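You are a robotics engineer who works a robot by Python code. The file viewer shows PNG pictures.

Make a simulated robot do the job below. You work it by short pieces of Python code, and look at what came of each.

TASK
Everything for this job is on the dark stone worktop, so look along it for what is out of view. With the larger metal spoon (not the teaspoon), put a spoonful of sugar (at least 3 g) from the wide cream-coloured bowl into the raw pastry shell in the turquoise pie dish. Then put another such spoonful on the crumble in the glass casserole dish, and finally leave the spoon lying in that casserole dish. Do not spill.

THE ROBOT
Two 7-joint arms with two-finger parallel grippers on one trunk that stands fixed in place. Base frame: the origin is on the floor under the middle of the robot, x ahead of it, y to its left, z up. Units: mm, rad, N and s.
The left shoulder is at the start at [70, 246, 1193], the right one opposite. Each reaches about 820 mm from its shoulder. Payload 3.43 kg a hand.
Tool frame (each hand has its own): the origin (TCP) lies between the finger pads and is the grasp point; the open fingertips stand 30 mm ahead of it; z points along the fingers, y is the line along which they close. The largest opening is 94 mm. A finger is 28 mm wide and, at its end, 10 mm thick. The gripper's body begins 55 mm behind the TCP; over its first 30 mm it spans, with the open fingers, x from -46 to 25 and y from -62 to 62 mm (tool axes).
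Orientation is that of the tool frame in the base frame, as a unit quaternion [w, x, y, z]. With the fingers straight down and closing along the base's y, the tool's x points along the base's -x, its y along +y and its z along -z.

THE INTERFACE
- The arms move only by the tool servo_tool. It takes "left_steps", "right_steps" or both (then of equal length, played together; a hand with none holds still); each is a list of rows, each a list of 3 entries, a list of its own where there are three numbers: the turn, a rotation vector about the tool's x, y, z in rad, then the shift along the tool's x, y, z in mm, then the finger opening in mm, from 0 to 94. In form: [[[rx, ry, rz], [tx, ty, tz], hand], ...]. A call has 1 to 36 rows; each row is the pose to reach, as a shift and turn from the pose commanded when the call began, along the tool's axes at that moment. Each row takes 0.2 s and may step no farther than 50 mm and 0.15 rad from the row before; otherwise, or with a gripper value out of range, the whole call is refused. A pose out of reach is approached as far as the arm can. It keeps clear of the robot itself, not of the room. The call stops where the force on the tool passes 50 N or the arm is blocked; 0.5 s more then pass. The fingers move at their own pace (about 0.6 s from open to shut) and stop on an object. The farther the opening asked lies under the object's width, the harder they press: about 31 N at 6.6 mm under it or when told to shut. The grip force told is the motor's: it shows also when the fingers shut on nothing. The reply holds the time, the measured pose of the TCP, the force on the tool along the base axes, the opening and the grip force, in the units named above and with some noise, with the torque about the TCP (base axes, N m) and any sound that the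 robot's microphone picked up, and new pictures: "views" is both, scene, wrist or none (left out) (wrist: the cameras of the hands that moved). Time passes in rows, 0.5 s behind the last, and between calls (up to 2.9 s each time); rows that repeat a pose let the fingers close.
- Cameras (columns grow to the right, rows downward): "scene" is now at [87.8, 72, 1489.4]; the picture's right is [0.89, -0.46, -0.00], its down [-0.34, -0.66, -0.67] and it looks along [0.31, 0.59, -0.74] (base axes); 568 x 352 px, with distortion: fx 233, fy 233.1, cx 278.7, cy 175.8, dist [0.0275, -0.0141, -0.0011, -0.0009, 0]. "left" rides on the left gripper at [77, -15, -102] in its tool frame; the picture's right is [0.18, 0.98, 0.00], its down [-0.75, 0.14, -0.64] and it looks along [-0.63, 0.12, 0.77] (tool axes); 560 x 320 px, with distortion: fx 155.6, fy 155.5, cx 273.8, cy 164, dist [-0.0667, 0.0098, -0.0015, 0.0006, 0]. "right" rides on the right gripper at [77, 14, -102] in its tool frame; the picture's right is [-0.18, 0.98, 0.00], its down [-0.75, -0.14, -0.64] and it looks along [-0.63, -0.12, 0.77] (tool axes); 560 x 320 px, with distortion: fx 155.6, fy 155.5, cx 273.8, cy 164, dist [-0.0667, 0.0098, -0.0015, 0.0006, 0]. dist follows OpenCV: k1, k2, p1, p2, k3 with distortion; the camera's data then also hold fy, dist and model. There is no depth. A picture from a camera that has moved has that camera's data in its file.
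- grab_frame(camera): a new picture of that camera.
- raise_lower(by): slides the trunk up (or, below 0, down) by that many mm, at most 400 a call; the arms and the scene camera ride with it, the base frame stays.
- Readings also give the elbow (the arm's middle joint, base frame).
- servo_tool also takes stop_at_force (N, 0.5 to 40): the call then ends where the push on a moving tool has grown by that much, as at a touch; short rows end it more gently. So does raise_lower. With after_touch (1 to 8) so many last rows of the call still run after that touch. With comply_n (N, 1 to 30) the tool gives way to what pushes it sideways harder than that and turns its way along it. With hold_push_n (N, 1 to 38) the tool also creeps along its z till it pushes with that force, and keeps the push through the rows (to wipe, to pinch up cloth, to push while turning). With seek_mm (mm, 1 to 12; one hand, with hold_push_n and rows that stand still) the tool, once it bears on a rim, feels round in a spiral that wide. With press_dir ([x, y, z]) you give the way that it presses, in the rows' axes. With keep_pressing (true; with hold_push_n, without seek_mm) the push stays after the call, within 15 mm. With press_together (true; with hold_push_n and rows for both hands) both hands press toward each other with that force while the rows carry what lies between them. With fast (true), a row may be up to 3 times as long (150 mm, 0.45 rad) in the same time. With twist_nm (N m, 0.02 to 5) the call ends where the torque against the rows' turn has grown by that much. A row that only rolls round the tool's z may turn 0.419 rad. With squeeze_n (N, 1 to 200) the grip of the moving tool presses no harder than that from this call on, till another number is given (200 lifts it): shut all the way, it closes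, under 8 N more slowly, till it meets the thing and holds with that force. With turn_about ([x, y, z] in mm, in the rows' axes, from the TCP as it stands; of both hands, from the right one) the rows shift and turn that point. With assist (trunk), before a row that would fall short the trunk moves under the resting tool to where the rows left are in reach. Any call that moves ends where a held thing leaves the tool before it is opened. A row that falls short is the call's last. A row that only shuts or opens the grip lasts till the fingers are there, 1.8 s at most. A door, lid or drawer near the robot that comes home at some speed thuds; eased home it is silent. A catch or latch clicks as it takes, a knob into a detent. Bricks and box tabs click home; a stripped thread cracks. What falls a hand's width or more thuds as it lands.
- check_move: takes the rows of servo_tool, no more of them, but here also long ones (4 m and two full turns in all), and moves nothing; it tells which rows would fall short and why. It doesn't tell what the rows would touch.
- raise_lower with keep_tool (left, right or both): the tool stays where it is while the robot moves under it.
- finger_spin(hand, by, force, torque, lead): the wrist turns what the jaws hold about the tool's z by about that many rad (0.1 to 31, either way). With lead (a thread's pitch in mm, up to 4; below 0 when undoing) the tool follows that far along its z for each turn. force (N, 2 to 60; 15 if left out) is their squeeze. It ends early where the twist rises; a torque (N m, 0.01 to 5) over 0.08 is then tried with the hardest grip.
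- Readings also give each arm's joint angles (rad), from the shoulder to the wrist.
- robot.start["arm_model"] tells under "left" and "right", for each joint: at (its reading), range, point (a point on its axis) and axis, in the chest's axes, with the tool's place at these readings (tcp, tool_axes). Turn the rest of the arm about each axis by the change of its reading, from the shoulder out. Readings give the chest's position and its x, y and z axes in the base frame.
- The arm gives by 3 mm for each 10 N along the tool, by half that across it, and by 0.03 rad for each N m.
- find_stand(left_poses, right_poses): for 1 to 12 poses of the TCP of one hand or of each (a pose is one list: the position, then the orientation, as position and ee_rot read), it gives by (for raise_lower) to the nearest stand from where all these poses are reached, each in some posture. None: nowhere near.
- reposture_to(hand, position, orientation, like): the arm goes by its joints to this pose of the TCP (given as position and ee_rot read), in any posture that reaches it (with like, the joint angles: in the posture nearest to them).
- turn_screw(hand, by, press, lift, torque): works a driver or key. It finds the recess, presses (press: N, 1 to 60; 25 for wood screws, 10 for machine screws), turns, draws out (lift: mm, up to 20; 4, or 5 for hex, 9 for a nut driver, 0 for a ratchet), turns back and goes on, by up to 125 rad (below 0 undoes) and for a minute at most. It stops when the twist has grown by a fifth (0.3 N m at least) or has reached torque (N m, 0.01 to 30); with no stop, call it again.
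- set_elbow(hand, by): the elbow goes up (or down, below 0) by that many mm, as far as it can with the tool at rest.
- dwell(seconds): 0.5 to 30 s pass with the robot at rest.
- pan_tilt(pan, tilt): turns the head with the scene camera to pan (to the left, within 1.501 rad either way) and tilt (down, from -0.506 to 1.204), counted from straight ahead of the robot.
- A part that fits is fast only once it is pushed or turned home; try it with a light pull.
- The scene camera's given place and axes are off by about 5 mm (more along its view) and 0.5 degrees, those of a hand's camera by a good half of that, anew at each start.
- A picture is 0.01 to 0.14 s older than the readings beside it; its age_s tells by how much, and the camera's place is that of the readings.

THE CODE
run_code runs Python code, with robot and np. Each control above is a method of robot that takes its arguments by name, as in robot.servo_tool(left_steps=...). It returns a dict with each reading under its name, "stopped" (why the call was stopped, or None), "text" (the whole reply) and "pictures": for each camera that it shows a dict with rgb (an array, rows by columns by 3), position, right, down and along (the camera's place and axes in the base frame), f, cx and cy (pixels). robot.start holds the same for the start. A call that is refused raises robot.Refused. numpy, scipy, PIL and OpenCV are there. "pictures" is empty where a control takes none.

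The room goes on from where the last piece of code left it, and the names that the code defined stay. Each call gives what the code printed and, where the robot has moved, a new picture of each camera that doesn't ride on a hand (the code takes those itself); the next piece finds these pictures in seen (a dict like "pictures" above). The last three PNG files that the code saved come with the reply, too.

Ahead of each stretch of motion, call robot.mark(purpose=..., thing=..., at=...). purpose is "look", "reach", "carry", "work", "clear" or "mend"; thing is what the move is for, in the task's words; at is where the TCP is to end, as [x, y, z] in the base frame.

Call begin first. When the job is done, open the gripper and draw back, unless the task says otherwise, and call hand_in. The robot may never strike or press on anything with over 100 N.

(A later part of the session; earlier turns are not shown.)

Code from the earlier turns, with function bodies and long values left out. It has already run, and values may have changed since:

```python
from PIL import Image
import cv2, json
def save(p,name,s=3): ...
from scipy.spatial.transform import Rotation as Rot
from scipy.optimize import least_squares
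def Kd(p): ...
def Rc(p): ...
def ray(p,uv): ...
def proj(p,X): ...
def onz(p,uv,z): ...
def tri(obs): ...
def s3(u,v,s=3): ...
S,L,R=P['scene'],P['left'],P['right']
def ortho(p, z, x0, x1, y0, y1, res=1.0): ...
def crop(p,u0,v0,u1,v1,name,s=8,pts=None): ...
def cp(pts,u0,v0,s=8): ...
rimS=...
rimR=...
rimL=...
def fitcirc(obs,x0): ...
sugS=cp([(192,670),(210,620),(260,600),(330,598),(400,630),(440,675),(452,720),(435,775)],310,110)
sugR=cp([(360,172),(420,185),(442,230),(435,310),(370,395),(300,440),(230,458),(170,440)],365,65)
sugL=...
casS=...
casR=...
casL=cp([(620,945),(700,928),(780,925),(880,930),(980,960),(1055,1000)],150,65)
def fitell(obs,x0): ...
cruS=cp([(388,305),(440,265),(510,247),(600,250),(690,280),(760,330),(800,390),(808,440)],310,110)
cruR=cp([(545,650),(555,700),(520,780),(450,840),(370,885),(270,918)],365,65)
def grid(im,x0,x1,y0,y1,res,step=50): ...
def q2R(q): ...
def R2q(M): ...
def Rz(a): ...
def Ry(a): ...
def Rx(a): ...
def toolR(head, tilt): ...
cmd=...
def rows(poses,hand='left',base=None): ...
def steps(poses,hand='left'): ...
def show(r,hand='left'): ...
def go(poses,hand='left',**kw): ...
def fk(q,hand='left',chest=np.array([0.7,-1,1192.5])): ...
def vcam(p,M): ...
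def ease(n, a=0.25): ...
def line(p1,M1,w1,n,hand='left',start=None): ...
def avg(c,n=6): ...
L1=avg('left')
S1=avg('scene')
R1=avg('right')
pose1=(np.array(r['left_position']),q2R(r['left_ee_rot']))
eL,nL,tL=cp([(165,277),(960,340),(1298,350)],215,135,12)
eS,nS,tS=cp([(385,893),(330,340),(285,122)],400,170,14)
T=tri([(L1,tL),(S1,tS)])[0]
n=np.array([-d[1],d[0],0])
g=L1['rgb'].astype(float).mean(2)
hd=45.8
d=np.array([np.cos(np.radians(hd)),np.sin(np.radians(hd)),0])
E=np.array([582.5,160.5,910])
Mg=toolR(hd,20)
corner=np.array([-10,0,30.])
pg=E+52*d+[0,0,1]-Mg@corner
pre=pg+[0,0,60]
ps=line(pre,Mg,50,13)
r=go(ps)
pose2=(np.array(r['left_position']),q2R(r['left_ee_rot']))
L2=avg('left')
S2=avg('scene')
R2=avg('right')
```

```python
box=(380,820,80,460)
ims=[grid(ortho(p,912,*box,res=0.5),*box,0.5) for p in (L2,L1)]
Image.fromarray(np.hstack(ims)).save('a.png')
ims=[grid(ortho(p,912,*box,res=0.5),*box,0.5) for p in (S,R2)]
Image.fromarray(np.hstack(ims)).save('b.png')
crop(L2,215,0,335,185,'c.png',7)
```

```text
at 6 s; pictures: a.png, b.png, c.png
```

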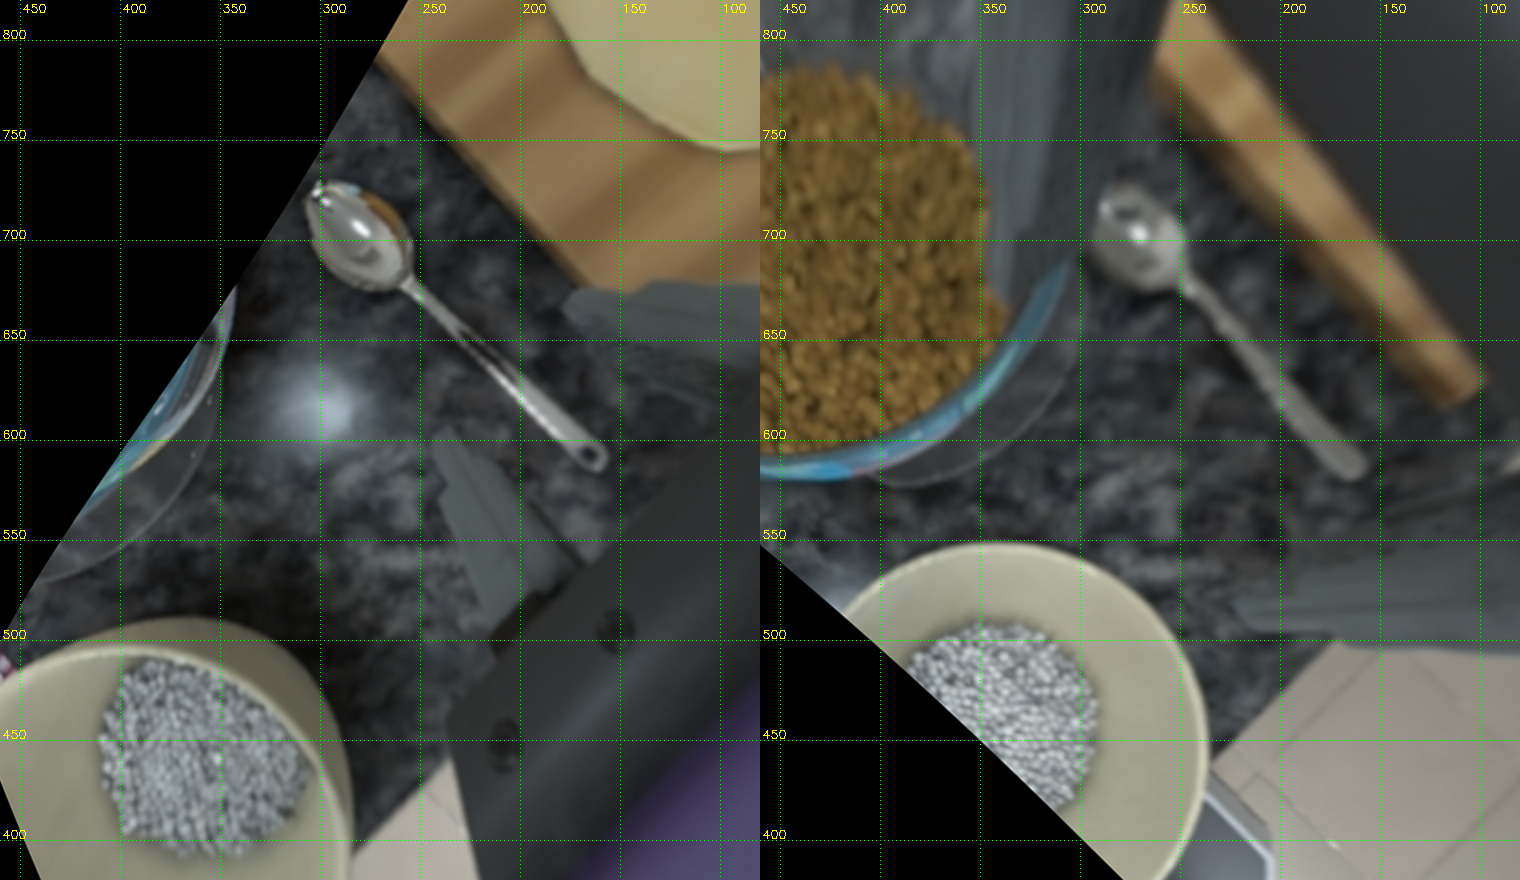

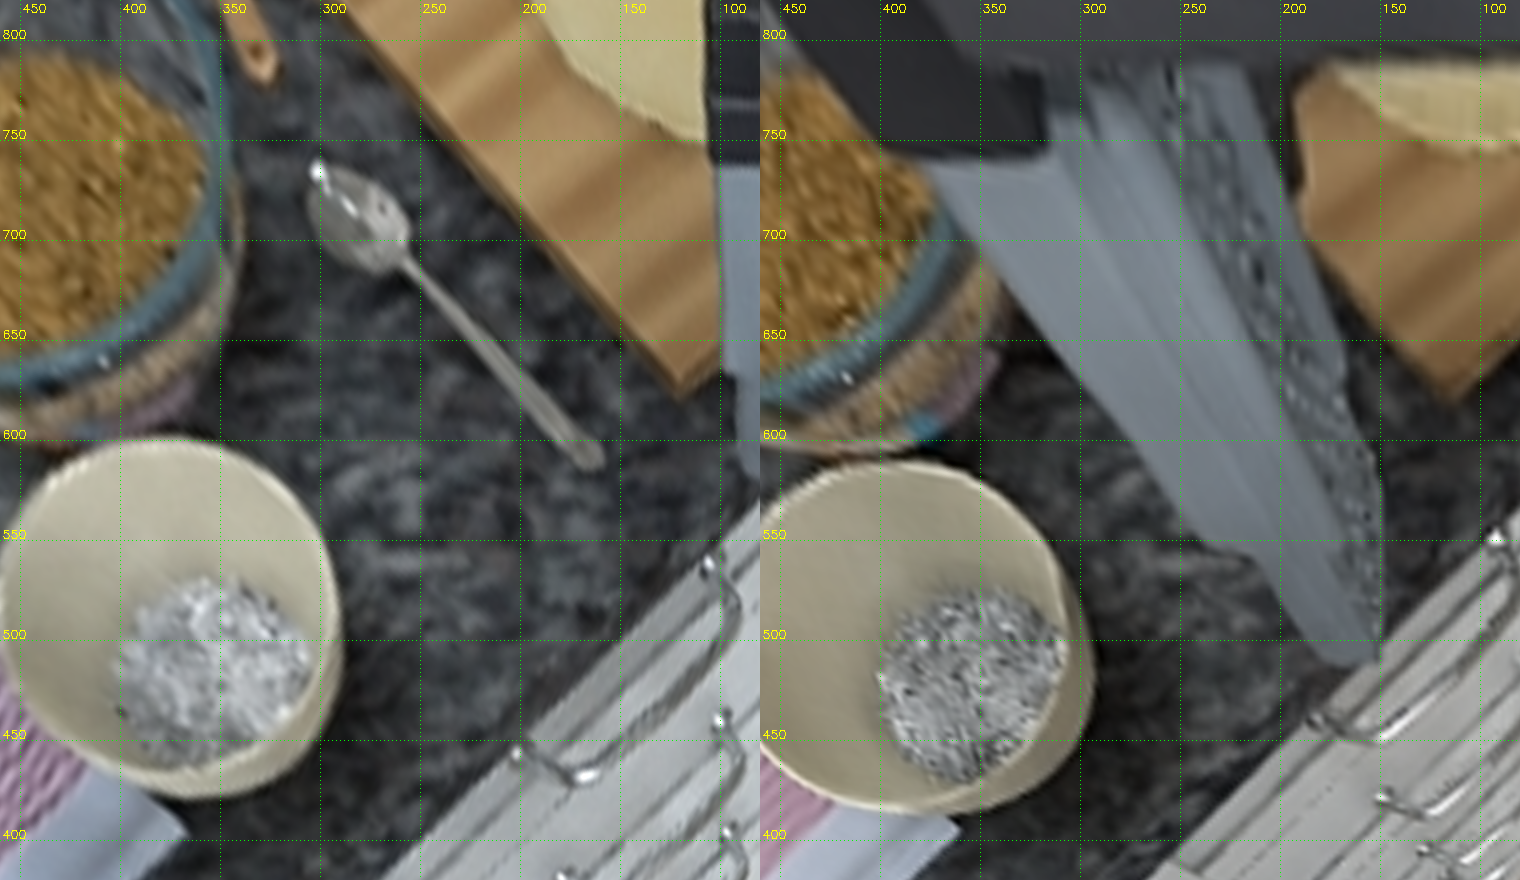

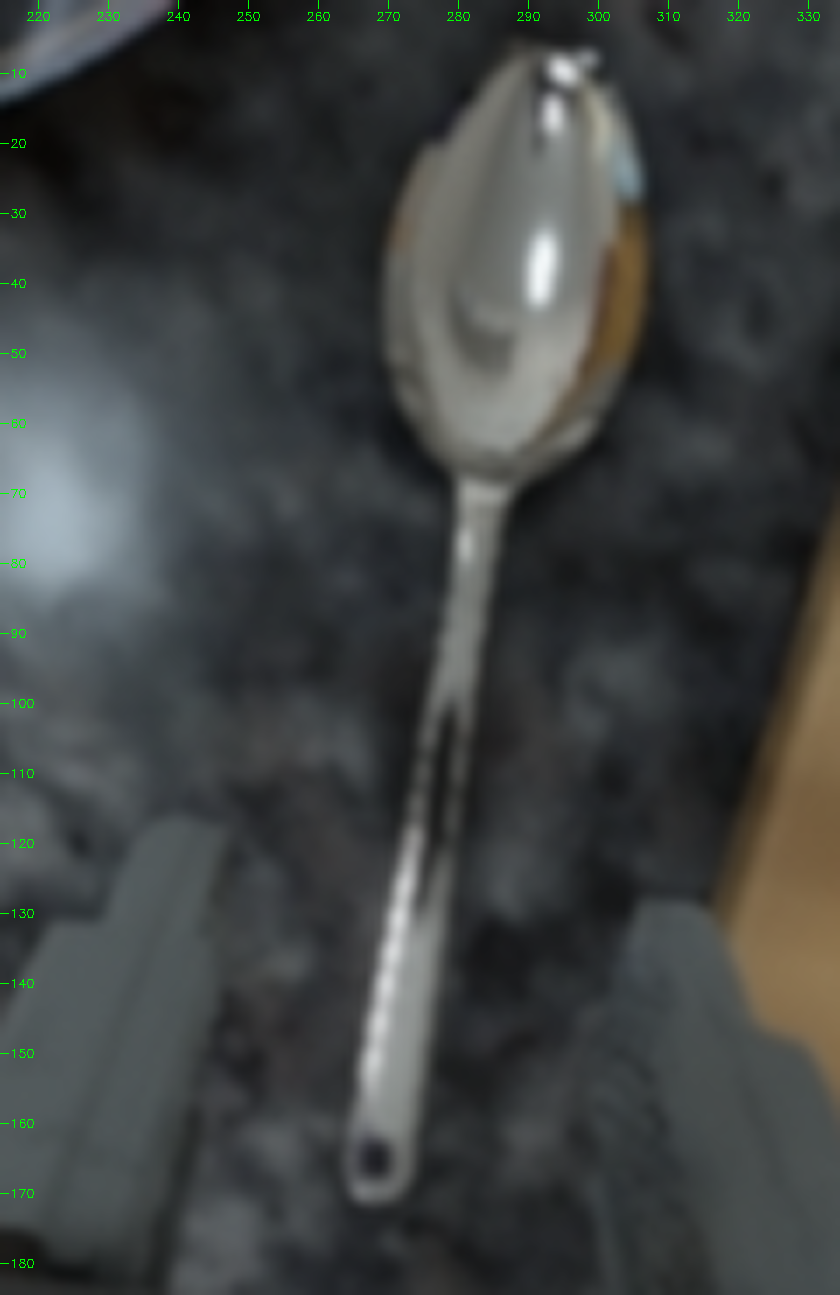

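```python
def bp(im):
    g=im.astype(np.float32).mean(2);return cv2.GaussianBlur(g,(0,0),2)-cv2.GaussianBlur(g,(0,0),10)
def matches(A,B,z=912,box=(150,950,0,900),h=22,thr=0.72,st=18):
    a=ortho(A,z,*box);b=ortho(B,z,*box);ga,gb=bp(a),bp(b);out=[]
    def ok(im):
        f=im.astype(int);return (f.max(2)<135)&(f.max(2)>3)&(f.max(2)-f.min(2)<25)
    ma,mb=ok(a),ok(b);m=10
    for i in range(h+m,a.shape[0]-h-m,st):
        for j in range(h+m,a.shape[1]-h-m,st):
            if ma[i-h-4:i+h+4,j-h-4:j+h+4].mean()<0.995 or mb[i-h-4:i+h+4,j-h-4:j+h+4].mean()<0.995: continue
            c=cv2.matchTemplate(gb[i-h-m:i+h+m+1,j-h-m:j+h+m+1],ga[i-h:i+h+1,j-h:j+h+1],cv2.TM_CCOEFF_NORMED)
            k,l=np.unravel_index(c.argmax(),c.shape)
            if c.max()<thr or k in(0,2*m) or l in(0,2*m): continue
            dk=k-m+.5*(c[k-1,l]-c[k+1,l])/(c[k-1,l]-2*c[k,l]+c[k+1,l]);dl=l-m+.5*(c[k,l-1]-c[k,l+1])/(c[k,l-1]-2*c[k,l]+c[k,l+1])
            out.append((proj(A,np.array([box[1]-i,box[3]-j,z])),proj(B,np.array([box[1]-i-dk,box[3]-j-dl,z]))))
    return np.array(out)
V={'S':S,'S2':S2,'R':R2,'L':L,'L1':L1,'L2':L2}
MT={}
import itertools
for a,b in itertools.combinations(V,2):
    if a[0]=='S' and b[0]=='S': continue
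    if 'S2' in(a,b) and 'L' not in (a,b): continue
    m=matches(V[a],V[b]);print(a,b,len(m))
    if len(m): MT[a,b]=m
rimL1=np.array([s3(*q) for q in [(424,2),(455,80),(500,155),(570,230),(650,277),(725,290),(800,275),(880,215),(935,135),(962,60),(970,5)]])
rimL2=np.array([s3(*q) for q in [(3,14),(100,52),(190,100),(270,180),(335,265),(372,350),(380,430),(360,505),(310,555),(235,574),(140,560),(60,528),(3,496)]])
RIM={'S':rimS,'R':rimR,'L':rimL,'L1':rimL1,'L2':rimL2}
def corr(p,x):
    c=dict(p);Q=Rc(p);c['position']=p['position']+Q@x[3:6];Q2=Q@Rot.from_rotvec(np.radians(x[:3])).as_matrix();c['right'],c['down'],c['along']=Q2.T;return c
tipL2=cp([(228,826),(640,902)],215,0,7)
tipL1=np.array([s3(669,345),s3(990,401)])
names=list(V)
def cams(x):
    C={'S':x[0:6],'R':x[6:12],'L':x[12:18]}
    return {k:corr(V[k],C[k[0]]+x[24+6*i:30+6*i]) for i,k in enumerate(names)}
def intool(c,pose):
    o=dict(c);p,M=pose;o['position']=M.T@(c['position']-p)
    for k in('right','down','along'): o[k]=M.T@c[k]
    return o
def res(x):
    c=cams(x);o=[]
    for (a,b),m in MT.items():
        e=(onz(c[a],m[:,0],x[18])-onz(c[b],m[:,1],x[18]))[:,:2].ravel()
        o+=list(e/(0.8*max(1,np.sqrt(len(m)/12))))
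    for k,uv in RIM.items():
        X=onz(c[k],uv,x[21]);o+=list((np.linalg.norm(X[:,:2]-x[19:21],axis=1)-x[22])/1.2)
    for k,t,ps,w in(('L1',tipL1,pose1,94),('L2',tipL2,pose2,50.7)):
        X=onz(intool(c[k],ps),t,30.);o+=[X[:,1].sum()/1.0,(X[1,1]-X[0,1])*np.sign(X[1,1]-X[0,1])/3-w/3,(X[0,0]-X[1,0])/1.5]
    o+=list(x[0:3]/.5)+list(x[3:6]/[5,5,8])+list(x[6:9]/.3)+list(x[9:12]/3)+list(x[12:15]/.3)+list(x[15:18]/3)+[x[23]]
    o+=list(x[24:]/np.tile([.1,.1,.1,.4,.4,.4],len(names)))
    return np.array(o)
x0=np.zeros(24+6*len(names));x0[18:23]=[912,466,340,978,76]
so=least_squares(res,x0,loss='soft_l1');X0=so.x
sd=np.sqrt(np.diag(np.linalg.inv(so.jac.T@so.jac)))
np.set_printoptions(suppress=True,linewidth=160)
print(X0[:18].round(2).reshape(3,6),X0[18:23].round(1),sd[12:23].round(2),np.std(so.fun))
C=cams(X0)
print(onz(intool(C['L1'],pose1),tipL1,30.),onz(intool(C['L2'],pose2),tipL2,30.))
print(intool(C['L2'],pose2)['position'],intool(L2,pose2)['position'])
```

```text
S R 24
S L 13
S L1 45
S L2 17
S2 L 11
R L 5
R L1 2
R L2 11
L L1 7
L L2 2
L1 L2 8
[[-0.48 -0.11  0.18  2.43 -3.18  2.77]
 [ 0.43 -0.16 -0.2   2.49  3.02 -2.56]
 [ 0.12 -0.32  0.11  0.76  1.33  8.76]] [907.5 466.5 340.9 976.2  75.2] [0.16 0.15 0.18 0.6  1.47 2.14 2.57 0.71 0.65 2.47 0.34] 0.9942719019574502
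[[ 16.01165303 -47.4617356   30.        ]
 [ 15.87582881  47.62068495  30.        ]] [[ 14.48716085 -26.38068945  30.        ]
 [ 13.75855236  26.15243802  30.        ]]
[ 71.64016556 -13.00187938 -96.8210214 ] [  78.18699428  -14.9683522  -102.76785664]
at 6 s; pictures: none, as the robot has not moved
```

```python
e2,n2,t2=cp([(377,1205),(485,487),(555,45)],215,0,7)
for nm,c in(('raw',V),('cal',C)):
    E=tri([(c['L1'],eL),(c['L2'],e2),(c['S'],eS)]);N=tri([(c['L1'],nL),(c['L2'],n2),(c['S'],nS)]);T=tri([(c['L2'],t2),(c['S'],tS)])
    print(nm,E,N,T,sep='\n')
    E,N,T=E[0],N[0],T[0]
    a=onz(c['L2'],e2,E[2]);b=onz(c['L2'],n2,N[2]);print(a,b)
    d=(b-a);d[2]=0;d/=np.linalg.norm(d);n=np.array([-d[1],d[0],0]);print(np.degrees(np.arctan2(d[1],d[0])))
    g=L1['rgb'].astype(float).mean(2);o=[]
    for u in range(232,322,4):
        col=g[150:174,u];thr=78
        vs=np.linspace(0,23,231);cc=np.interp(vs,np.arange(24),col);k=cc.argmax();i0=k;i1=k
        while i0>0 and cc[i0]>thr:i0-=1
        while i1<230 and cc[i1]>thr:i1+=1
        v0,v1=vs[i0]+150,vs[i1]+150
        v=ray(c['L1'],np.array([u,(v0+v1)/2]));oo=c['L1']['position'];X=oo+v*((a-oo)@n)/(v@n)
        o.append((round(float((X-a)@d)),round(float(X[2]),1),round(float(v1-v0),1)))
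    print(o)
```

```text
raw
(array([585.3, 158. , 911.4]), [array([1. , 1.2]), array([-1.6,  0.1]), array([-0.1,  0.7])])
(array([676. , 254.3, 922.9]), [array([1.1, 0.6]), array([-0.2,  2. ]), array([-0.4,  0.1])])
(array([720.2, 302. , 922.9]), [array([-0.2, -0.3]), array([0.1, 0.1])])
[587.22596826 156.7665203  911.4       ] [677.39991461 255.90387266 922.9       ]
47.7107842287205
[(3, 904.6, 6.0), (11, 903.9, 6.6), (20, 904.8, 5.9), (28, 905.9, 5.4), (37, 906.7, 5.7), (45, 907.2, 5.6), (53, 908.4, 5.9), (61, 911.4, 5.0), (70, 915.4, 5.9), (78, 915.6, 4.4), (86, 916.4, 3.7), (94, 919.2, 3.9), (101, 918.8, 4.1), (109, 921.0, 3.1), (117, 921.6, 3.3), (125, 920.3, 4.3), (133, 922.8, 6.7), (140, 922.8, 13.3), (148, 922.3, 14.6), (156, 921.8, 15.1), (164, 920.7, 14.8), (170, 933.7, 5.8), (180, 922.4, 7.9)]
cal
(array([585.5, 156.9, 909.1]), [array([-0. ,  0.4]), array([-0.6, -0.5]), array([0.2, 0.2])])
(array([674. , 251.5, 921.2]), [array([-0.1, -0.1]), array([0.1, 0. ]), array([ 0. , -0.1])])
(array([715.8, 297.6, 920.8]), [array([-0.9, -1.7]), array([0.4, 0.4])])
[585.81943215 155.67383833 909.1       ] [673.9311111  251.58280404 921.2       ]
47.42627423794843
[(7, 906.6, 6.0), (15, 905.9, 6.6), (23, 906.6, 5.9), (32, 907.7, 5.4), (40, 908.4, 5.7), (48, 908.8, 5.6), (56, 909.9, 5.9), (64, 912.8, 5.0), (72, 916.7, 5.9), (80, 916.7, 4.4), (87, 917.4, 3.7), (95, 920.1, 3.9), (103, 919.7, 4.1), (110, 921.8, 3.1), (118, 922.3, 3.3), (125, 921.1, 4.3), (133, 923.4, 6.7), (141, 923.3, 13.3), (148, 922.8, 14.6), (156, 922.3, 15.1), (164, 921.2, 14.8), (169, 933.7, 5.8), (179, 922.7, 7.9)]
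at 6 s; pictures: none, as the robot has not moved
```

```python
hd=47.5;d=np.array([np.cos(np.radians(hd)),np.sin(np.radians(hd)),0]);E=np.array([586,156,908.])
Mg=toolR(hd,19);corner=np.array([-14,0,30.])
pg=E+52*d-Mg@corner;print(pg)
ps=line([pg[0],pg[1],951],Mg,34,7)
ps+=[(np.array([pg[0],pg[1],z]),Mg,34) for z in np.arange(949.8,934,-1.1)]
print(steps(ps))
robot.mark(purpose='reach',thing='larger metal spoon',at=pg.tolist())
r=go(ps,stop_at_force=3)
print(r['text'])
pose3=(np.array(r['left_position']),q2R(r['left_ee_rot']))
L3=avg('left');save(L3,'a.png')
```

```text
[623.47513436 196.8969327  940.92351143]
[(4.0, 0.003), (8.4, 0.006), (9.0, 0.006), (9.0, 0.006), (9.0, 0.006), (8.4, 0.006), (3.9, 0.003), (1.2, 0.0), (1.1, 0.0), (1.1, 0.0), (1.1, 0.0), (1.1, 0.0), (1.1, 0.0), (1.1, 0.0), (1.1, 0.0), (1.1, 0.0), (1.1, 0.0), (1.1, 0.0), (1.1, 0.0), (1.1, 0.0), (1.1, 0.0), (1.1, 0.0)]
{'stopped': "stopped in row 17 (left hand): the force on the tool changed by as much as was asked; the commanded pose now lies on the row's line, as far along as the tool got", 'time_s': 10.3, 'left_position': [623.0, 196.7, 941.7], 'left_ee_rot': [-0.067, 0.903, 0.396, 0.154], 'left_wrist_force': [0.1, 0.3, -0.4], 'left_ft_torque': [-0.01, 0.02, 0.01], 'left_gripper_width': 34.9, 'left_finger_force': 0.1, 'left_joint angles': [2.182, -0.225, 0.026, 1.356, -0.099, -0.766, -1.684], 'left_elbow': [316.1, 180.5, 1327.4], "left joints allow a turn about the tool's z of": [1.92, -0.873], 'chest position': [0.6, -1.1, 1192.4]}
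err [-0.5 -0.2  7.3] [ 0.21 -0.27 -0.15]
time_s: 10.3
left_position: [623.0, 196.7, 941.7]
left_ee_rot: [-0.067, 0.903, 0.396, 0.154]
left_wrist_force: [0.1, 0.3, -0.4]
left_ft_torque: [-0.01, 0.02, 0.01]
left_gripper_width: 34.9
left_finger_force: 0.1
left_joint angles: [2.182, -0.225, 0.026, 1.356, -0.099, -0.766, -1.684]
left_elbow: [316.1, 180.5, 1327.4]
right_position: [357.9, 24.7, 1220.9]
right_ee_rot: [-0.001, 0.0, 1.0, -0.001]
right_wrist_force: [-0.4, -0.8, -0.5]
right_ft_torque: [-0.03, 0.0, 0.01]
right_gripper_width: 94.2
right_finger_force: 0.1
right_joint angles: [2.363, 0.288, 1.428, 1.73, 1.724, 1.899, -2.37]
right_elbow: [274.3, -301.0, 1394.8]
left joints allow a turn about the tool's z of: [1.92, -0.873]
trunk travel left (down, up): [-773.0, 67.0]
chest position: [0.6, -1.1, 1192.4]
chest axes: [[1.0, 0.0, -0.0001], [0.0, 1.0, 0.0], [0.0001, 0.0, 1.0]]
head pan, tilt: [1.089, 0.84]
stopped in row 17 (left hand): the force on the tool changed by as much as was asked; the commanded pose now lies on the row's line, as far along as the tool got
at 10 s; pictures: scene, a.png
```

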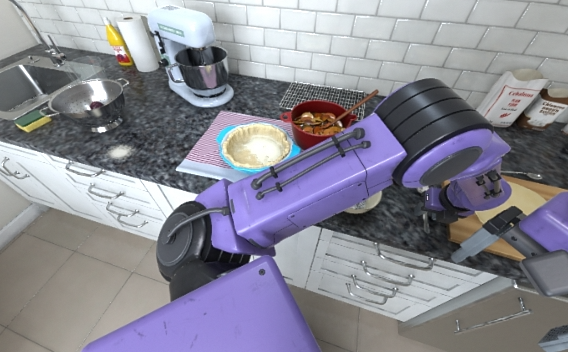

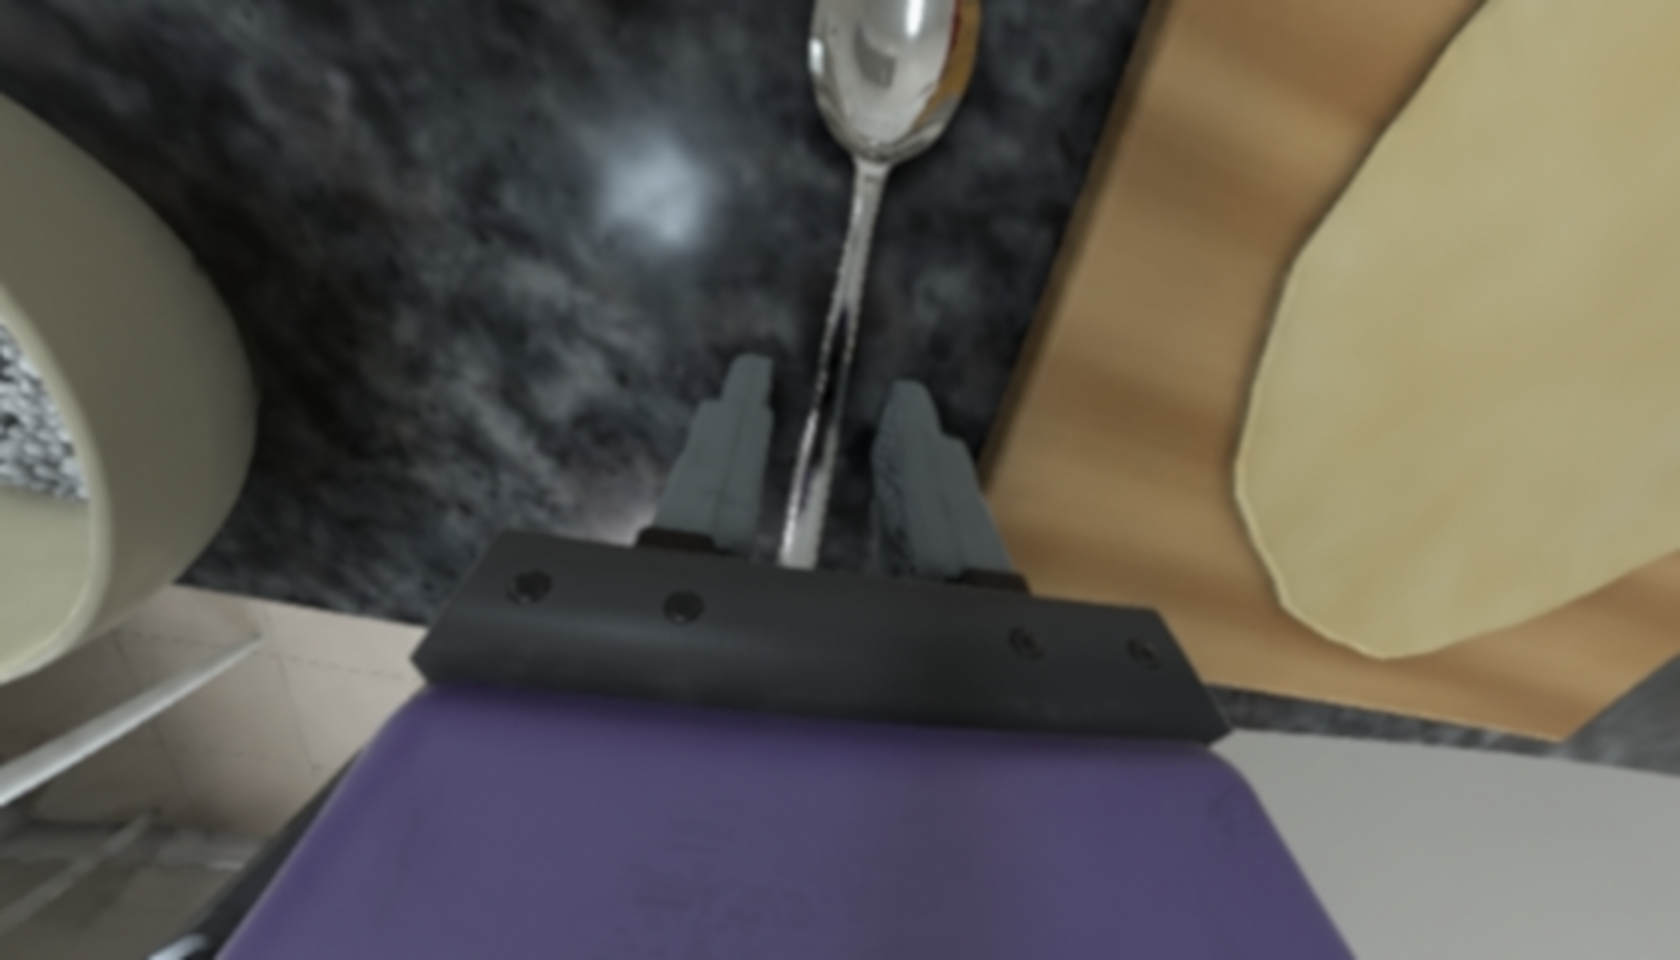

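```python
cmd['left']=[np.array([pg[0],pg[1],941.6]),Mg,34]
p=cmd['left'][0]
r=go([(p,Mg,w) for w in (24,15,6,0)])
pose4=(np.array(r['left_position']),q2R(r['left_ee_rot']))
L4=avg('left');save(L4,'a.png')
```

```text
{'stopped': None, 'time_s': 11.8, 'left_position': [623.2, 196.6, 941.7], 'left_ee_rot': [-0.067, 0.903, 0.396, 0.152], 'left_wrist_force': [0.3, 0.1, 1.0], 'left_mean force': [-0.4, -0.27, 0.62], 'left_ft_torque': [0.01, -0.02, -0.03], 'left_gripper_width': 9.4, 'left_finger_force': 31.0, 'left_joint angles': [2.18, -0.225, 0.026, 1.354, -0.099, -0.766, -1.684], 'left_elbow': [316.1, 180.5, 1327.4], "left joints allow a turn about the tool's z of": [1.92, -0.873], 'chest position': [0.6, -1.1, 1192.5]}
err [-0.3 -0.3  0.1] [ 0.12 -0.06 -0.14]
at 12 s; pictures: scene, a.png
```

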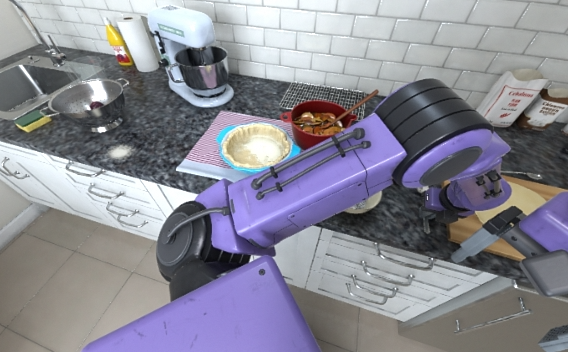

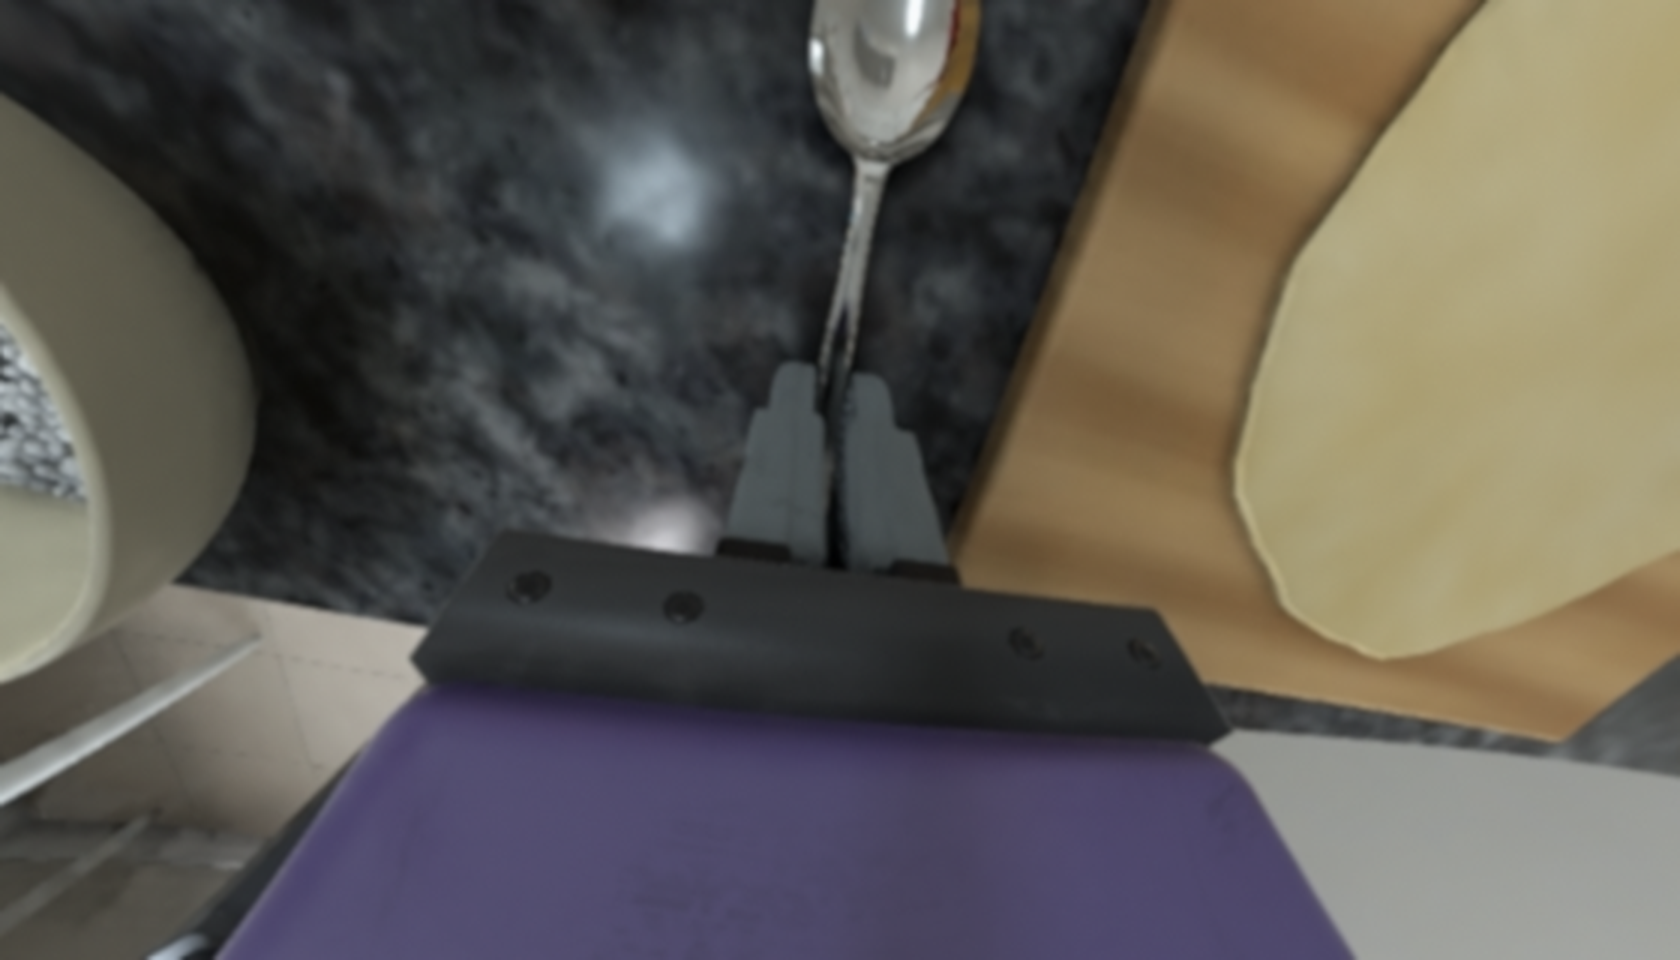

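```python
V['L3']=L3;names=list(V)
for k in('S','R','L1','L2'):
    m=matches(V[k],L3,z=909,thr=0.68);print(k,len(m))
    if len(m): MT[k,'L3']=m
RIM['L3']=np.array([s3(*q) for q in [(3,285),(50,350),(90,430),(110,520),(103,600),(70,650),(3,686)]])
def res2(x): return np.r_[res(x),(x[18]-908.7)/0.8]
so=least_squares(res2,np.r_[X0,np.zeros(6)],loss='soft_l1');X0=so.x
print(X0[:18].round(2).reshape(3,6),X0[18:23].round(1),np.std(so.fun))
C=cams(X0);BC=X0[19:21].copy()
sugL1=np.array([s3(*q) for q in [(587,10),(595,55),(620,105),(650,150),(690,180),(740,186),(790,165),(830,125),(855,70),(862,20)]])
sugL2=np.array([s3(*q) for q in [(290,215),(250,203),(200,213),(165,245),(148,290),(148,325),(185,375),(225,425),(270,455),(320,465),(360,457)]])
print('sugar',fitcirc([(C['S'],sugS),(C['R'],sugR),(C['L'],sugL),(C['L1'],sugL1),(C['L2'],sugL2)],[450,330,940,50]))
sil={'L3':np.array([s3(*q) for q in [(3,95),(60,135),(120,185),(190,255),(235,320),(258,390),(250,460),(220,530),(175,582)]]),
 'L2':np.array([s3(*q) for q in [(260,140),(320,192),(375,255),(412,320),(428,385),(418,445),(385,500)]]),
 'S':cp([(200,755),(280,812),(370,830),(450,815)],310,110),
 'R':cp([(108,430),(125,330),(180,240),(260,165),(350,120)],365,65)}
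zs=np.arange(908,978,4)
for k,uv in sil.items():
    print(k,[round(float(np.linalg.norm(onz(C[k],uv,z)[:,:2]-BC,axis=1).min()),1) for z in zs])
print(zs)
casL1=np.array([s3(*q) for q in [(963,400),(975,300),(1020,215),(1100,135),(1200,62),(1300,15),(1400,3),(1500,12),(1565,60),(1578,130),(1550,220),(1490,315),(1400,412),(1300,485),(1200,528),(1140,540)]])
print('cass',fitcirc([(C['S'],casS),(C['R'],casR),(C['L'],casL),(C['L1'],casL1)],[680,420,970,105]))
cruL1=np.array([s3(*q) for q in [(1180,103),(1240,90),(1320,100),(1365,160),(1370,220),(1340,300),(1300,360),(1230,420),(1170,452),(1100,465),(1050,450)]])
print('crumble',fitcirc([(C['S'],cruS),(C['R'],cruR),(C['L1'],cruL1)],[680,420,930,85]))
def sweep(A,B,c,rad,zs):
    o=[]
    for z in zs:
        bx=(c[0]-rad,c[0]+rad,c[1]-rad,c[1]+rad)
        f=lambda p:(lambda g:cv2.GaussianBlur(g,(0,0),1.2)-cv2.GaussianBlur(g,(0,0),5))(ortho(p,z,*bx).astype(np.float32).mean(2))
        o.append(np.corrcoef(f(A).ravel(),f(B).ravel())[0,1])
    return zs[int(np.argmax(o))],round(max(o),2)
for a,b in(('S','L1'),('R','L1'),('S','R')): print('cr',a,b,sweep(C[a],C[b],(690,435),35,np.arange(910,960)))
for a,b in(('L2','L1'),('R','L1'),('L2','R'),('S','L2')): print('su',a,b,sweep(C[a],C[b],(470,338),24,np.arange(910,960)))
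crop(S2,205,105,315,190,'a.png',10)
S4=avg('scene');crop(S4,205,85,385,190,'a.png',8)
```

```text
S 13
R 12
L1 7
L2 25
[[-0.38 -0.06  0.19  2.09 -2.57  2.18]
 [ 0.37  0.01 -0.12  0.94  2.89 -2.53]
 [ 0.09 -0.32  0.16  0.32  2.08  7.72]] [908.6 466.6 340.6 977.2  75.3] 0.9854738117588795
sugar (array([466.1, 340.9, 931.6,  47.4]), np.float64(1.14))
L3 [29.7, 34.2, 38.8, 43.2, 47.2, 51.3, 54.9, 58.3, 61.8, 64.6, 67.6, 70.1, 71.3, 73.2, 75.6, 78.5, 81.8, 85.6]
L2 [37.3, 40.3, 43.3, 46.4, 49.4, 52.4, 55.4, 57.9, 60.5, 63.1, 65.8, 67.7, 69.7, 71.8, 73.2, 74.9, 76.7, 78.7]
S [38.8, 41.7, 44.6, 47.5, 50.4, 53.3, 55.8, 58.1, 60.5, 62.9, 65.4, 67.9, 70.5, 73.0, 74.9, 77.0, 79.1, 81.3]
R [37.9, 40.8, 43.8, 46.8, 49.8, 52.8, 55.8, 58.8, 61.8, 64.7, 67.1, 68.9, 70.9, 72.9, 75.0, 77.2, 79.5, 81.9]
[908 912 916 920 924 928 932 936 940 944 948 952 956 960 964 968 972 976]
cass (array([671.9, 419.1, 977.5, 105.5]), np.float64(1.71))
crumble (array([674.8, 422.1, 930.8,  87.5]), np.float64(1.62))
cr S L1 (np.int64(932), np.float64(0.37))
cr R L1 (np.int64(930), np.float64(0.2))
cr S R (np.int64(931), np.float64(0.14))
su L2 L1 (np.int64(932), np.float64(0.22))
su R L1 (np.int64(959), np.float64(0.06))
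su L2 R (np.int64(930), np.float64(0.22))
su S L2 (np.int64(952), np.float64(0.16))
at 12 s; pictures: a.png
```

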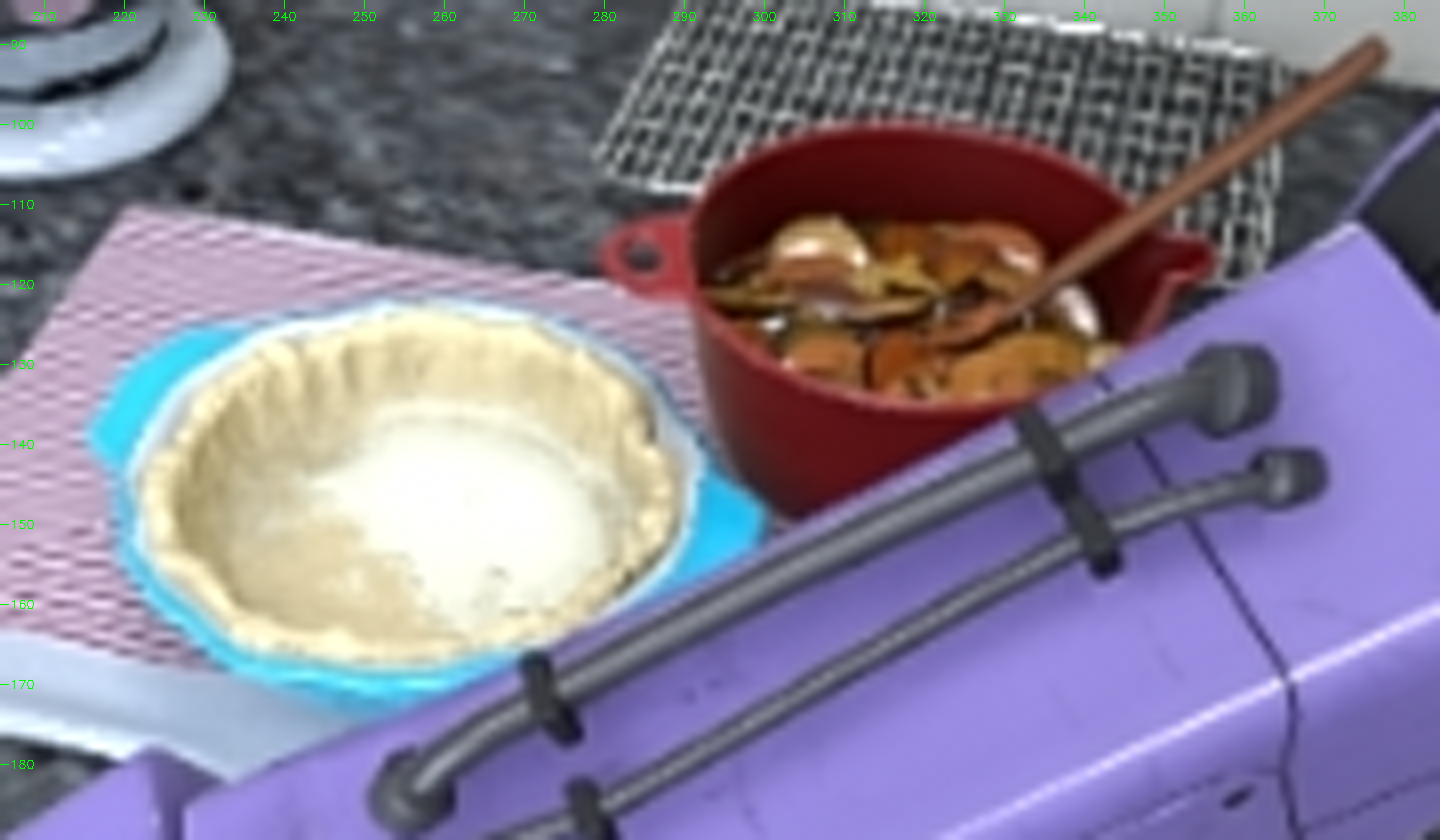

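```python
def cal(p,k): return corr(p,{'S':X0[0:6],'R':X0[6:12],'L':X0[12:18]}[k])
S4c=cal(S4,'S')
pieS=cp([(138,500),(165,420),(250,345),(350,315),(440,307),(540,322),(620,375),(670,450),(670,530),(620,595),(520,645),(400,668),(300,655),(200,595),(155,550)],205,85)
pieL=np.array([s3(*q) for q in [(1212,3),(1165,85),(1120,170),(1100,260),(1110,340),(1170,385),(1230,402),(1320,395),(1410,352),(1500,285),(1600,205),(1677,140)]])
print('pie',fitcirc([(S4c,pieS),(C['L'],pieL)],[300,670,960,115]))
print('pie floor',tri([(S4c,cp([(500,573)],205,85)[0]),(C['L'],s3(1272,252))]))
potS=cp([(693,230),(730,170),(810,133),(900,125),(1000,143),(1090,190),(1010,405),(910,407),(810,385),(730,340),(697,290)],205,85)
potL=np.array([s3(*q) for q in [(1090,470),(1160,460),(1225,478),(1265,520),(1262,570),(1215,622)]])
print('pot',fitcirc([(S4c,potS),(C['L'],potL)],[550,640,1010,90]))
n3=s3(874,168)
E=tri([(C['L1'],eL),(C['L2'],e2),(C['S'],eS)]);N=tri([(C['L1'],nL),(C['L2'],n2),(C['S'],nS),(C['L3'],n3)]);T=tri([(C['L2'],t2),(C['S'],tS)])
print(E,N,T)
E,N,T=E[0],N[0],onz(C['L2'],t2,T[0][2])
pG=np.array([623.2,196.7,941.6])
H=Rz(hd)
for X in(E,N,T): print((H.T@(X-pG)).round(1),(Mg.T@(X-pG)).round(1))
print(fk(r['left_joint angles'])[0])
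```

```text
pie (array([304.6, 649.7, 968.7, 114. ]), np.float64(2.43))
pie floor (array([342. , 662.3, 904.5]), [array([-1.9, -4.7]), array([-11.7,  -3.1])])
pot (array([ 520.9,  600.9, 1034.6,   99. ]), np.float64(2.44))
(array([585.4, 156.7, 910.2]), [array([0. , 0.4]), array([-0.6, -0.5]), array([0.2, 0.2])]) (array([674.3, 251.1, 922.2]), [array([-0. , -0.1]), array([0.4, 0.1]), array([ 0.1, -0. ]), array([-0.6, -0.1])]) (array([715.7, 297.2, 922.3]), [array([-0.8, -1.7]), array([0.4, 0.4])])
[-55.    0.8 -31.4] [-62.3  -0.8  11.8]
[ 74.6  -0.9 -19.4] [64.2  0.9 42.6]
[135.3  -1.4 -19.3] [121.6   1.4  62.3]
[623.79772039 195.15329271 943.07169516]
at 12 s; pictures: none, as the robot has not moved
```

```python
from scipy.interpolate import PchipInterpolator, CubicSpline
TIP=np.array([136.,-1.2,-19.3]); G=Rz(-hd)@Mg   # spoon frame: tip from TCP ; tool in spoon frame
BC=np.array([466.4,340.7]);PC=np.array([305,650.]);CC=np.array([673,420.])
def Ms(w): return Rz(w[3])@Ry(w[4])@Rx(w[5])
def pose(w,op=0): M=Ms(w);return (np.array(w[:3])-M@TIP,M@G,op)
def path(W,n,a=0.25,k=2.2):
    W=np.array(W,float);dd=np.diff(W,axis=0)*[1,1,1,k,k,k]
    s=np.r_[0,np.cumsum(np.linalg.norm(dd,axis=1))]
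    return PchipInterpolator(s,W)(ease(n,a)*s[-1])
# spoon model, origin at tip
th=np.linspace(0,2*np.pi,24,endpoint=False)
SB=np.array([[-31+31*q*np.cos(t),19.5*q*np.sin(t),-13*(1-q**2.3)] for q in np.linspace(0,1,8) for t in th])
fs=np.arange(-191,-61,3.)
SH=np.array([[f,y,np.interp(f,[-191,-150,-112,-85,-62],[-13,-13,-7,-3,-3])] for f in fs for y in(-5,5)])
FG=np.array([G@[x,y,z]-TIP for x in(-14,-7,0,7,14) for y in(-16,16) for z in(30,15,0)])
ALL=np.vstack([SB,SH,FG])
def clr(w,c,R,zr,pts=ALL):
    X=np.array(w[:3])+pts@Ms(w).T;rr=np.linalg.norm(X[:,:2]-c,axis=1)
    return np.hypot(rr-R,X[:,2]-zr).min()
def wall(w):
    X=np.array(w[:3])+SB@Ms(w).T;X=X[X[:,2]<978]
    return 70.5-np.linalg.norm(X-[*BC,982],axis=1).max() if len(X) else 99
def inb(r_,z,pit,h,c=BC,roll=0): return [c[0]+r_*np.cos(np.radians(h)),c[1]+r_*np.sin(np.radians(h)),z,h,pit,roll]
w0=[*(cmd['left'][0]+Rz(hd)@TIP),hd,0,0]
h1=92
W=path([w0,[w0[0]-2,w0[1]-3,w0[2]+35,hd,0,0],[670,297,1005,54,3,0],[560,310,1025,74,25,0],inb(-24,992,50,h1)],18)
ps=[pose(w) for w in W]
for w,s_,p_ in zip(W,steps(ps),ps): print(w.round(0),s_,p_[0].round(),round(clr(w,BC,73.5,975)),round(clr(w,CC,106,975)))
SC=[(-24,992,50),(-25,950,53),(-22,932,53),(-11,919.5,50),(3,916.8,45),(19,919.3,39),(34,926.5,32),(46,937,25),(54,952,17),(54,972,8),(45,998,0)]
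W2=path([inb(*q,h1) for q in SC],34,a=0.12,k=1.2)
for w in W2: print(round((w[:2]-BC)@[np.cos(np.radians(h1)),np.sin(np.radians(h1))],1),w[[2,4]].round(1),'rim',round(clr(w,BC,73.5,975)-2,1),'wall',round(wall(w),1))
print(robot.check_move(left_steps=rows(ps+[pose(w) for w in W2[1::2]]))['text'])
```

```text
[716. 296. 929.  48.   0.   0.] (6.8, 0.0) [623. 196. 948.] 126 50
[716. 294. 941.  48.   0.   0.] (12.1, 0.0) [623. 195. 960.] 125 39
[714. 293. 957.  48.   0.   0.] (15.8, 0.0) [622. 194. 976.] 124 27
[706. 294. 976.  49.   0.   0.] (21.2, 0.02) [615. 193. 996.] 120 19
[688. 295. 995.  51.   2.   0.] (25.2, 0.052) [ 602.  191. 1018.] 112 25
[ 668.  297. 1006.   54.    3.    0.] (19.9, 0.059) [ 589.  188. 1032.] 106 33
[ 650.  299. 1012.   57.    6.    0.] (16.8, 0.07) [ 577.  187. 1044.] 95 39
[ 629.  302. 1017.   61.    9.    0.] (18.1, 0.09) [ 565.  188. 1058.] 84 46
[ 608.  304. 1021.   65.   14.    0.] (18.3, 0.103) [ 553.  190. 1072.] 72 53
[ 587.  307. 1024.   69.   19.    0.] (17.8, 0.109) [ 542.  193. 1085.] 62 60
[ 567.  309. 1025.   73.   23.    0.] (16.5, 0.107) [ 531.  198. 1097.] 55 68
[ 548.  311. 1024.   76.   28.    0.] (14.8, 0.102) [ 520.  203. 1105.] 49 76
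[ 529.  313. 1021.   80.   33.    0.] (14.0, 0.104) [ 509.  210. 1110.] 45 85
[ 510.  314. 1015.   84.   38.    0.] (14.3, 0.106) [ 498.  219. 1113.] 42 93
[ 493.  315. 1007.   87.   42.    0.] (14.2, 0.101) [ 487.  228. 1113.] 41 102
[ 480.  316. 1000.   89.   46.    0.] (11.7, 0.078) [ 478.  235. 1111.] 39 109
[472. 316. 995.  91.  49.   0.] (8.6, 0.054) [ 472.  241. 1110.] 38 114
[467. 317. 992.  92.  50.   0.] (4.8, 0.029) [ 469.  244. 1109.] 37 117
-24.1 [990.1  50.2] rim 33.3 wall 99
-24.3 [986.4  50.7] rim 30.7 wall 99
-24.6 [981.   51.2] rim 27.0 wall 99
-24.8 [974.2  51.9] rim 22.8 wall 33.8
-24.9 [967.2  52.4] rim 18.8 wall 21.9
-25.0 [960.2  52.8] rim 15.4 wall 15.6
-25.0 [953.2  53. ] rim 12.6 wall 11.5
-24.8 [946.1  53. ] rim 10.6 wall 9.7
-23.8 [938.9  53. ] rim 10.3 wall 9.0
-22.1 [932.3  53. ] rim 10.2 wall 9.1
-18.8 [926.1  52.3] rim 8.3 wall 8.3
-13.5 [920.9  50.8] rim 7.1 wall 6.6
-7.9 [918.5  49. ] rim 7.1 wall 6.2
-1.4 [917.1  46.6] rim 6.5 wall 5.6
5.2 [916.9  44.2] rim 6.2 wall 5.2
11.6 [917.7  41.9] rim 6.6 wall 5.1
17.9 [919.   39.4] rim 6.6 wall 5.0
23.9 [920.9  36.9] rim 6.4 wall 4.9
29.6 [923.8  34.2] rim 6.2 wall 5.2
34.9 [927.1  31.5] rim 5.8 wall 5.4
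40.0 [930.9  28.8] rim 5.5 wall 5.6
44.5 [935.2  26.1] rim 5.2 wall 5.9
48.4 [940.   23.2] rim 4.5 wall 6.5
52.0 [945.4  20.3] rim 4.1 wall 6.9
54.0 [951.1  17.4] rim 3.7 wall 8.3
54.0 [957.   14.5] rim 3.0 wall 11.0
54.0 [963.3  11.6] rim 2.7 wall 13.3
54.0 [969.6   8.9] rim 3.1 wall 15.1
53.7 [975.9   6.6] rim 4.2 wall 16.4
52.3 [982.1   4.5] rim 5.8 wall 27.2
49.9 [988.2   2.6] rim 8.0 wall 38.5
47.6 [993.    1.2] rim 10.1 wall 99
45.9 [996.3   0.4] rim 11.9 wall 99
45.0 [998.  -0.] rim 12.9 wall 99
every row is in reach
at 12 s; pictures: scene
```

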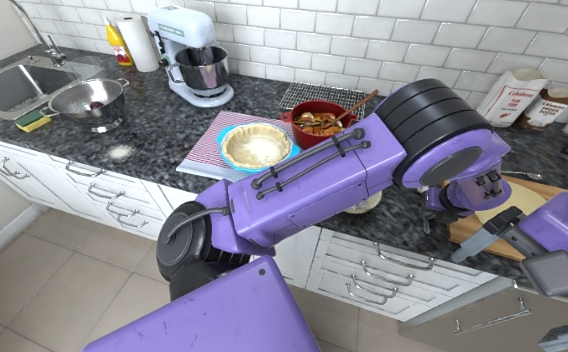

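```python
robot.mark(purpose='carry',thing='larger metal spoon',at=ps[-1][0].tolist())
r=go(ps);wc=W[-1]
def pics(tag=None):
    return cal(avg('left',3),'L'),cal(avg('scene',3),'S'),cal(avg('right',3),'R')
def spts(r):
    M=q2R(r['left_ee_rot'])@G.T;o=np.array(r['left_position'])+M@TIP
    return o+np.array([[-31+31*np.cos(t),19.5*np.sin(t),0] for t in th[::2]])@M.T
L5,S5,R5=pics();r5=r
crop(L5,0,0,560,320,'a.png',3,spts(r));crop(S5,310,130,430,240,'b.png',8,spts(r));crop(R5,350,65,475,205,'c.png',8,spts(r))
```

```text
{'stopped': None, 'time_s': 16.0, 'left_position': [466.3, 243.0, 1111.4], 'left_ee_rot': [0.192, 0.671, 0.692, -0.186], 'left_wrist_force': [0.3, -0.8, -1.0], 'left_ft_torque': [0.01, 0.0, -0.06], 'left_gripper_width': 9.4, 'left_finger_force': 30.7, 'left_joint angles': [2.861, 0.431, -0.023, 1.904, 0.473, -1.155, -1.454], 'left_elbow': [172.2, 367.4, 1437.9], "left joints allow a turn about the tool's z of": [2.443, -4.887], 'chest position': [0.6, -1.0, 1192.7]}
err [-2.3 -1.1  2.8] [-0.   -0.01 -0.23]
at 16 s; pictures: scene, a.png, b.png, c.png
```

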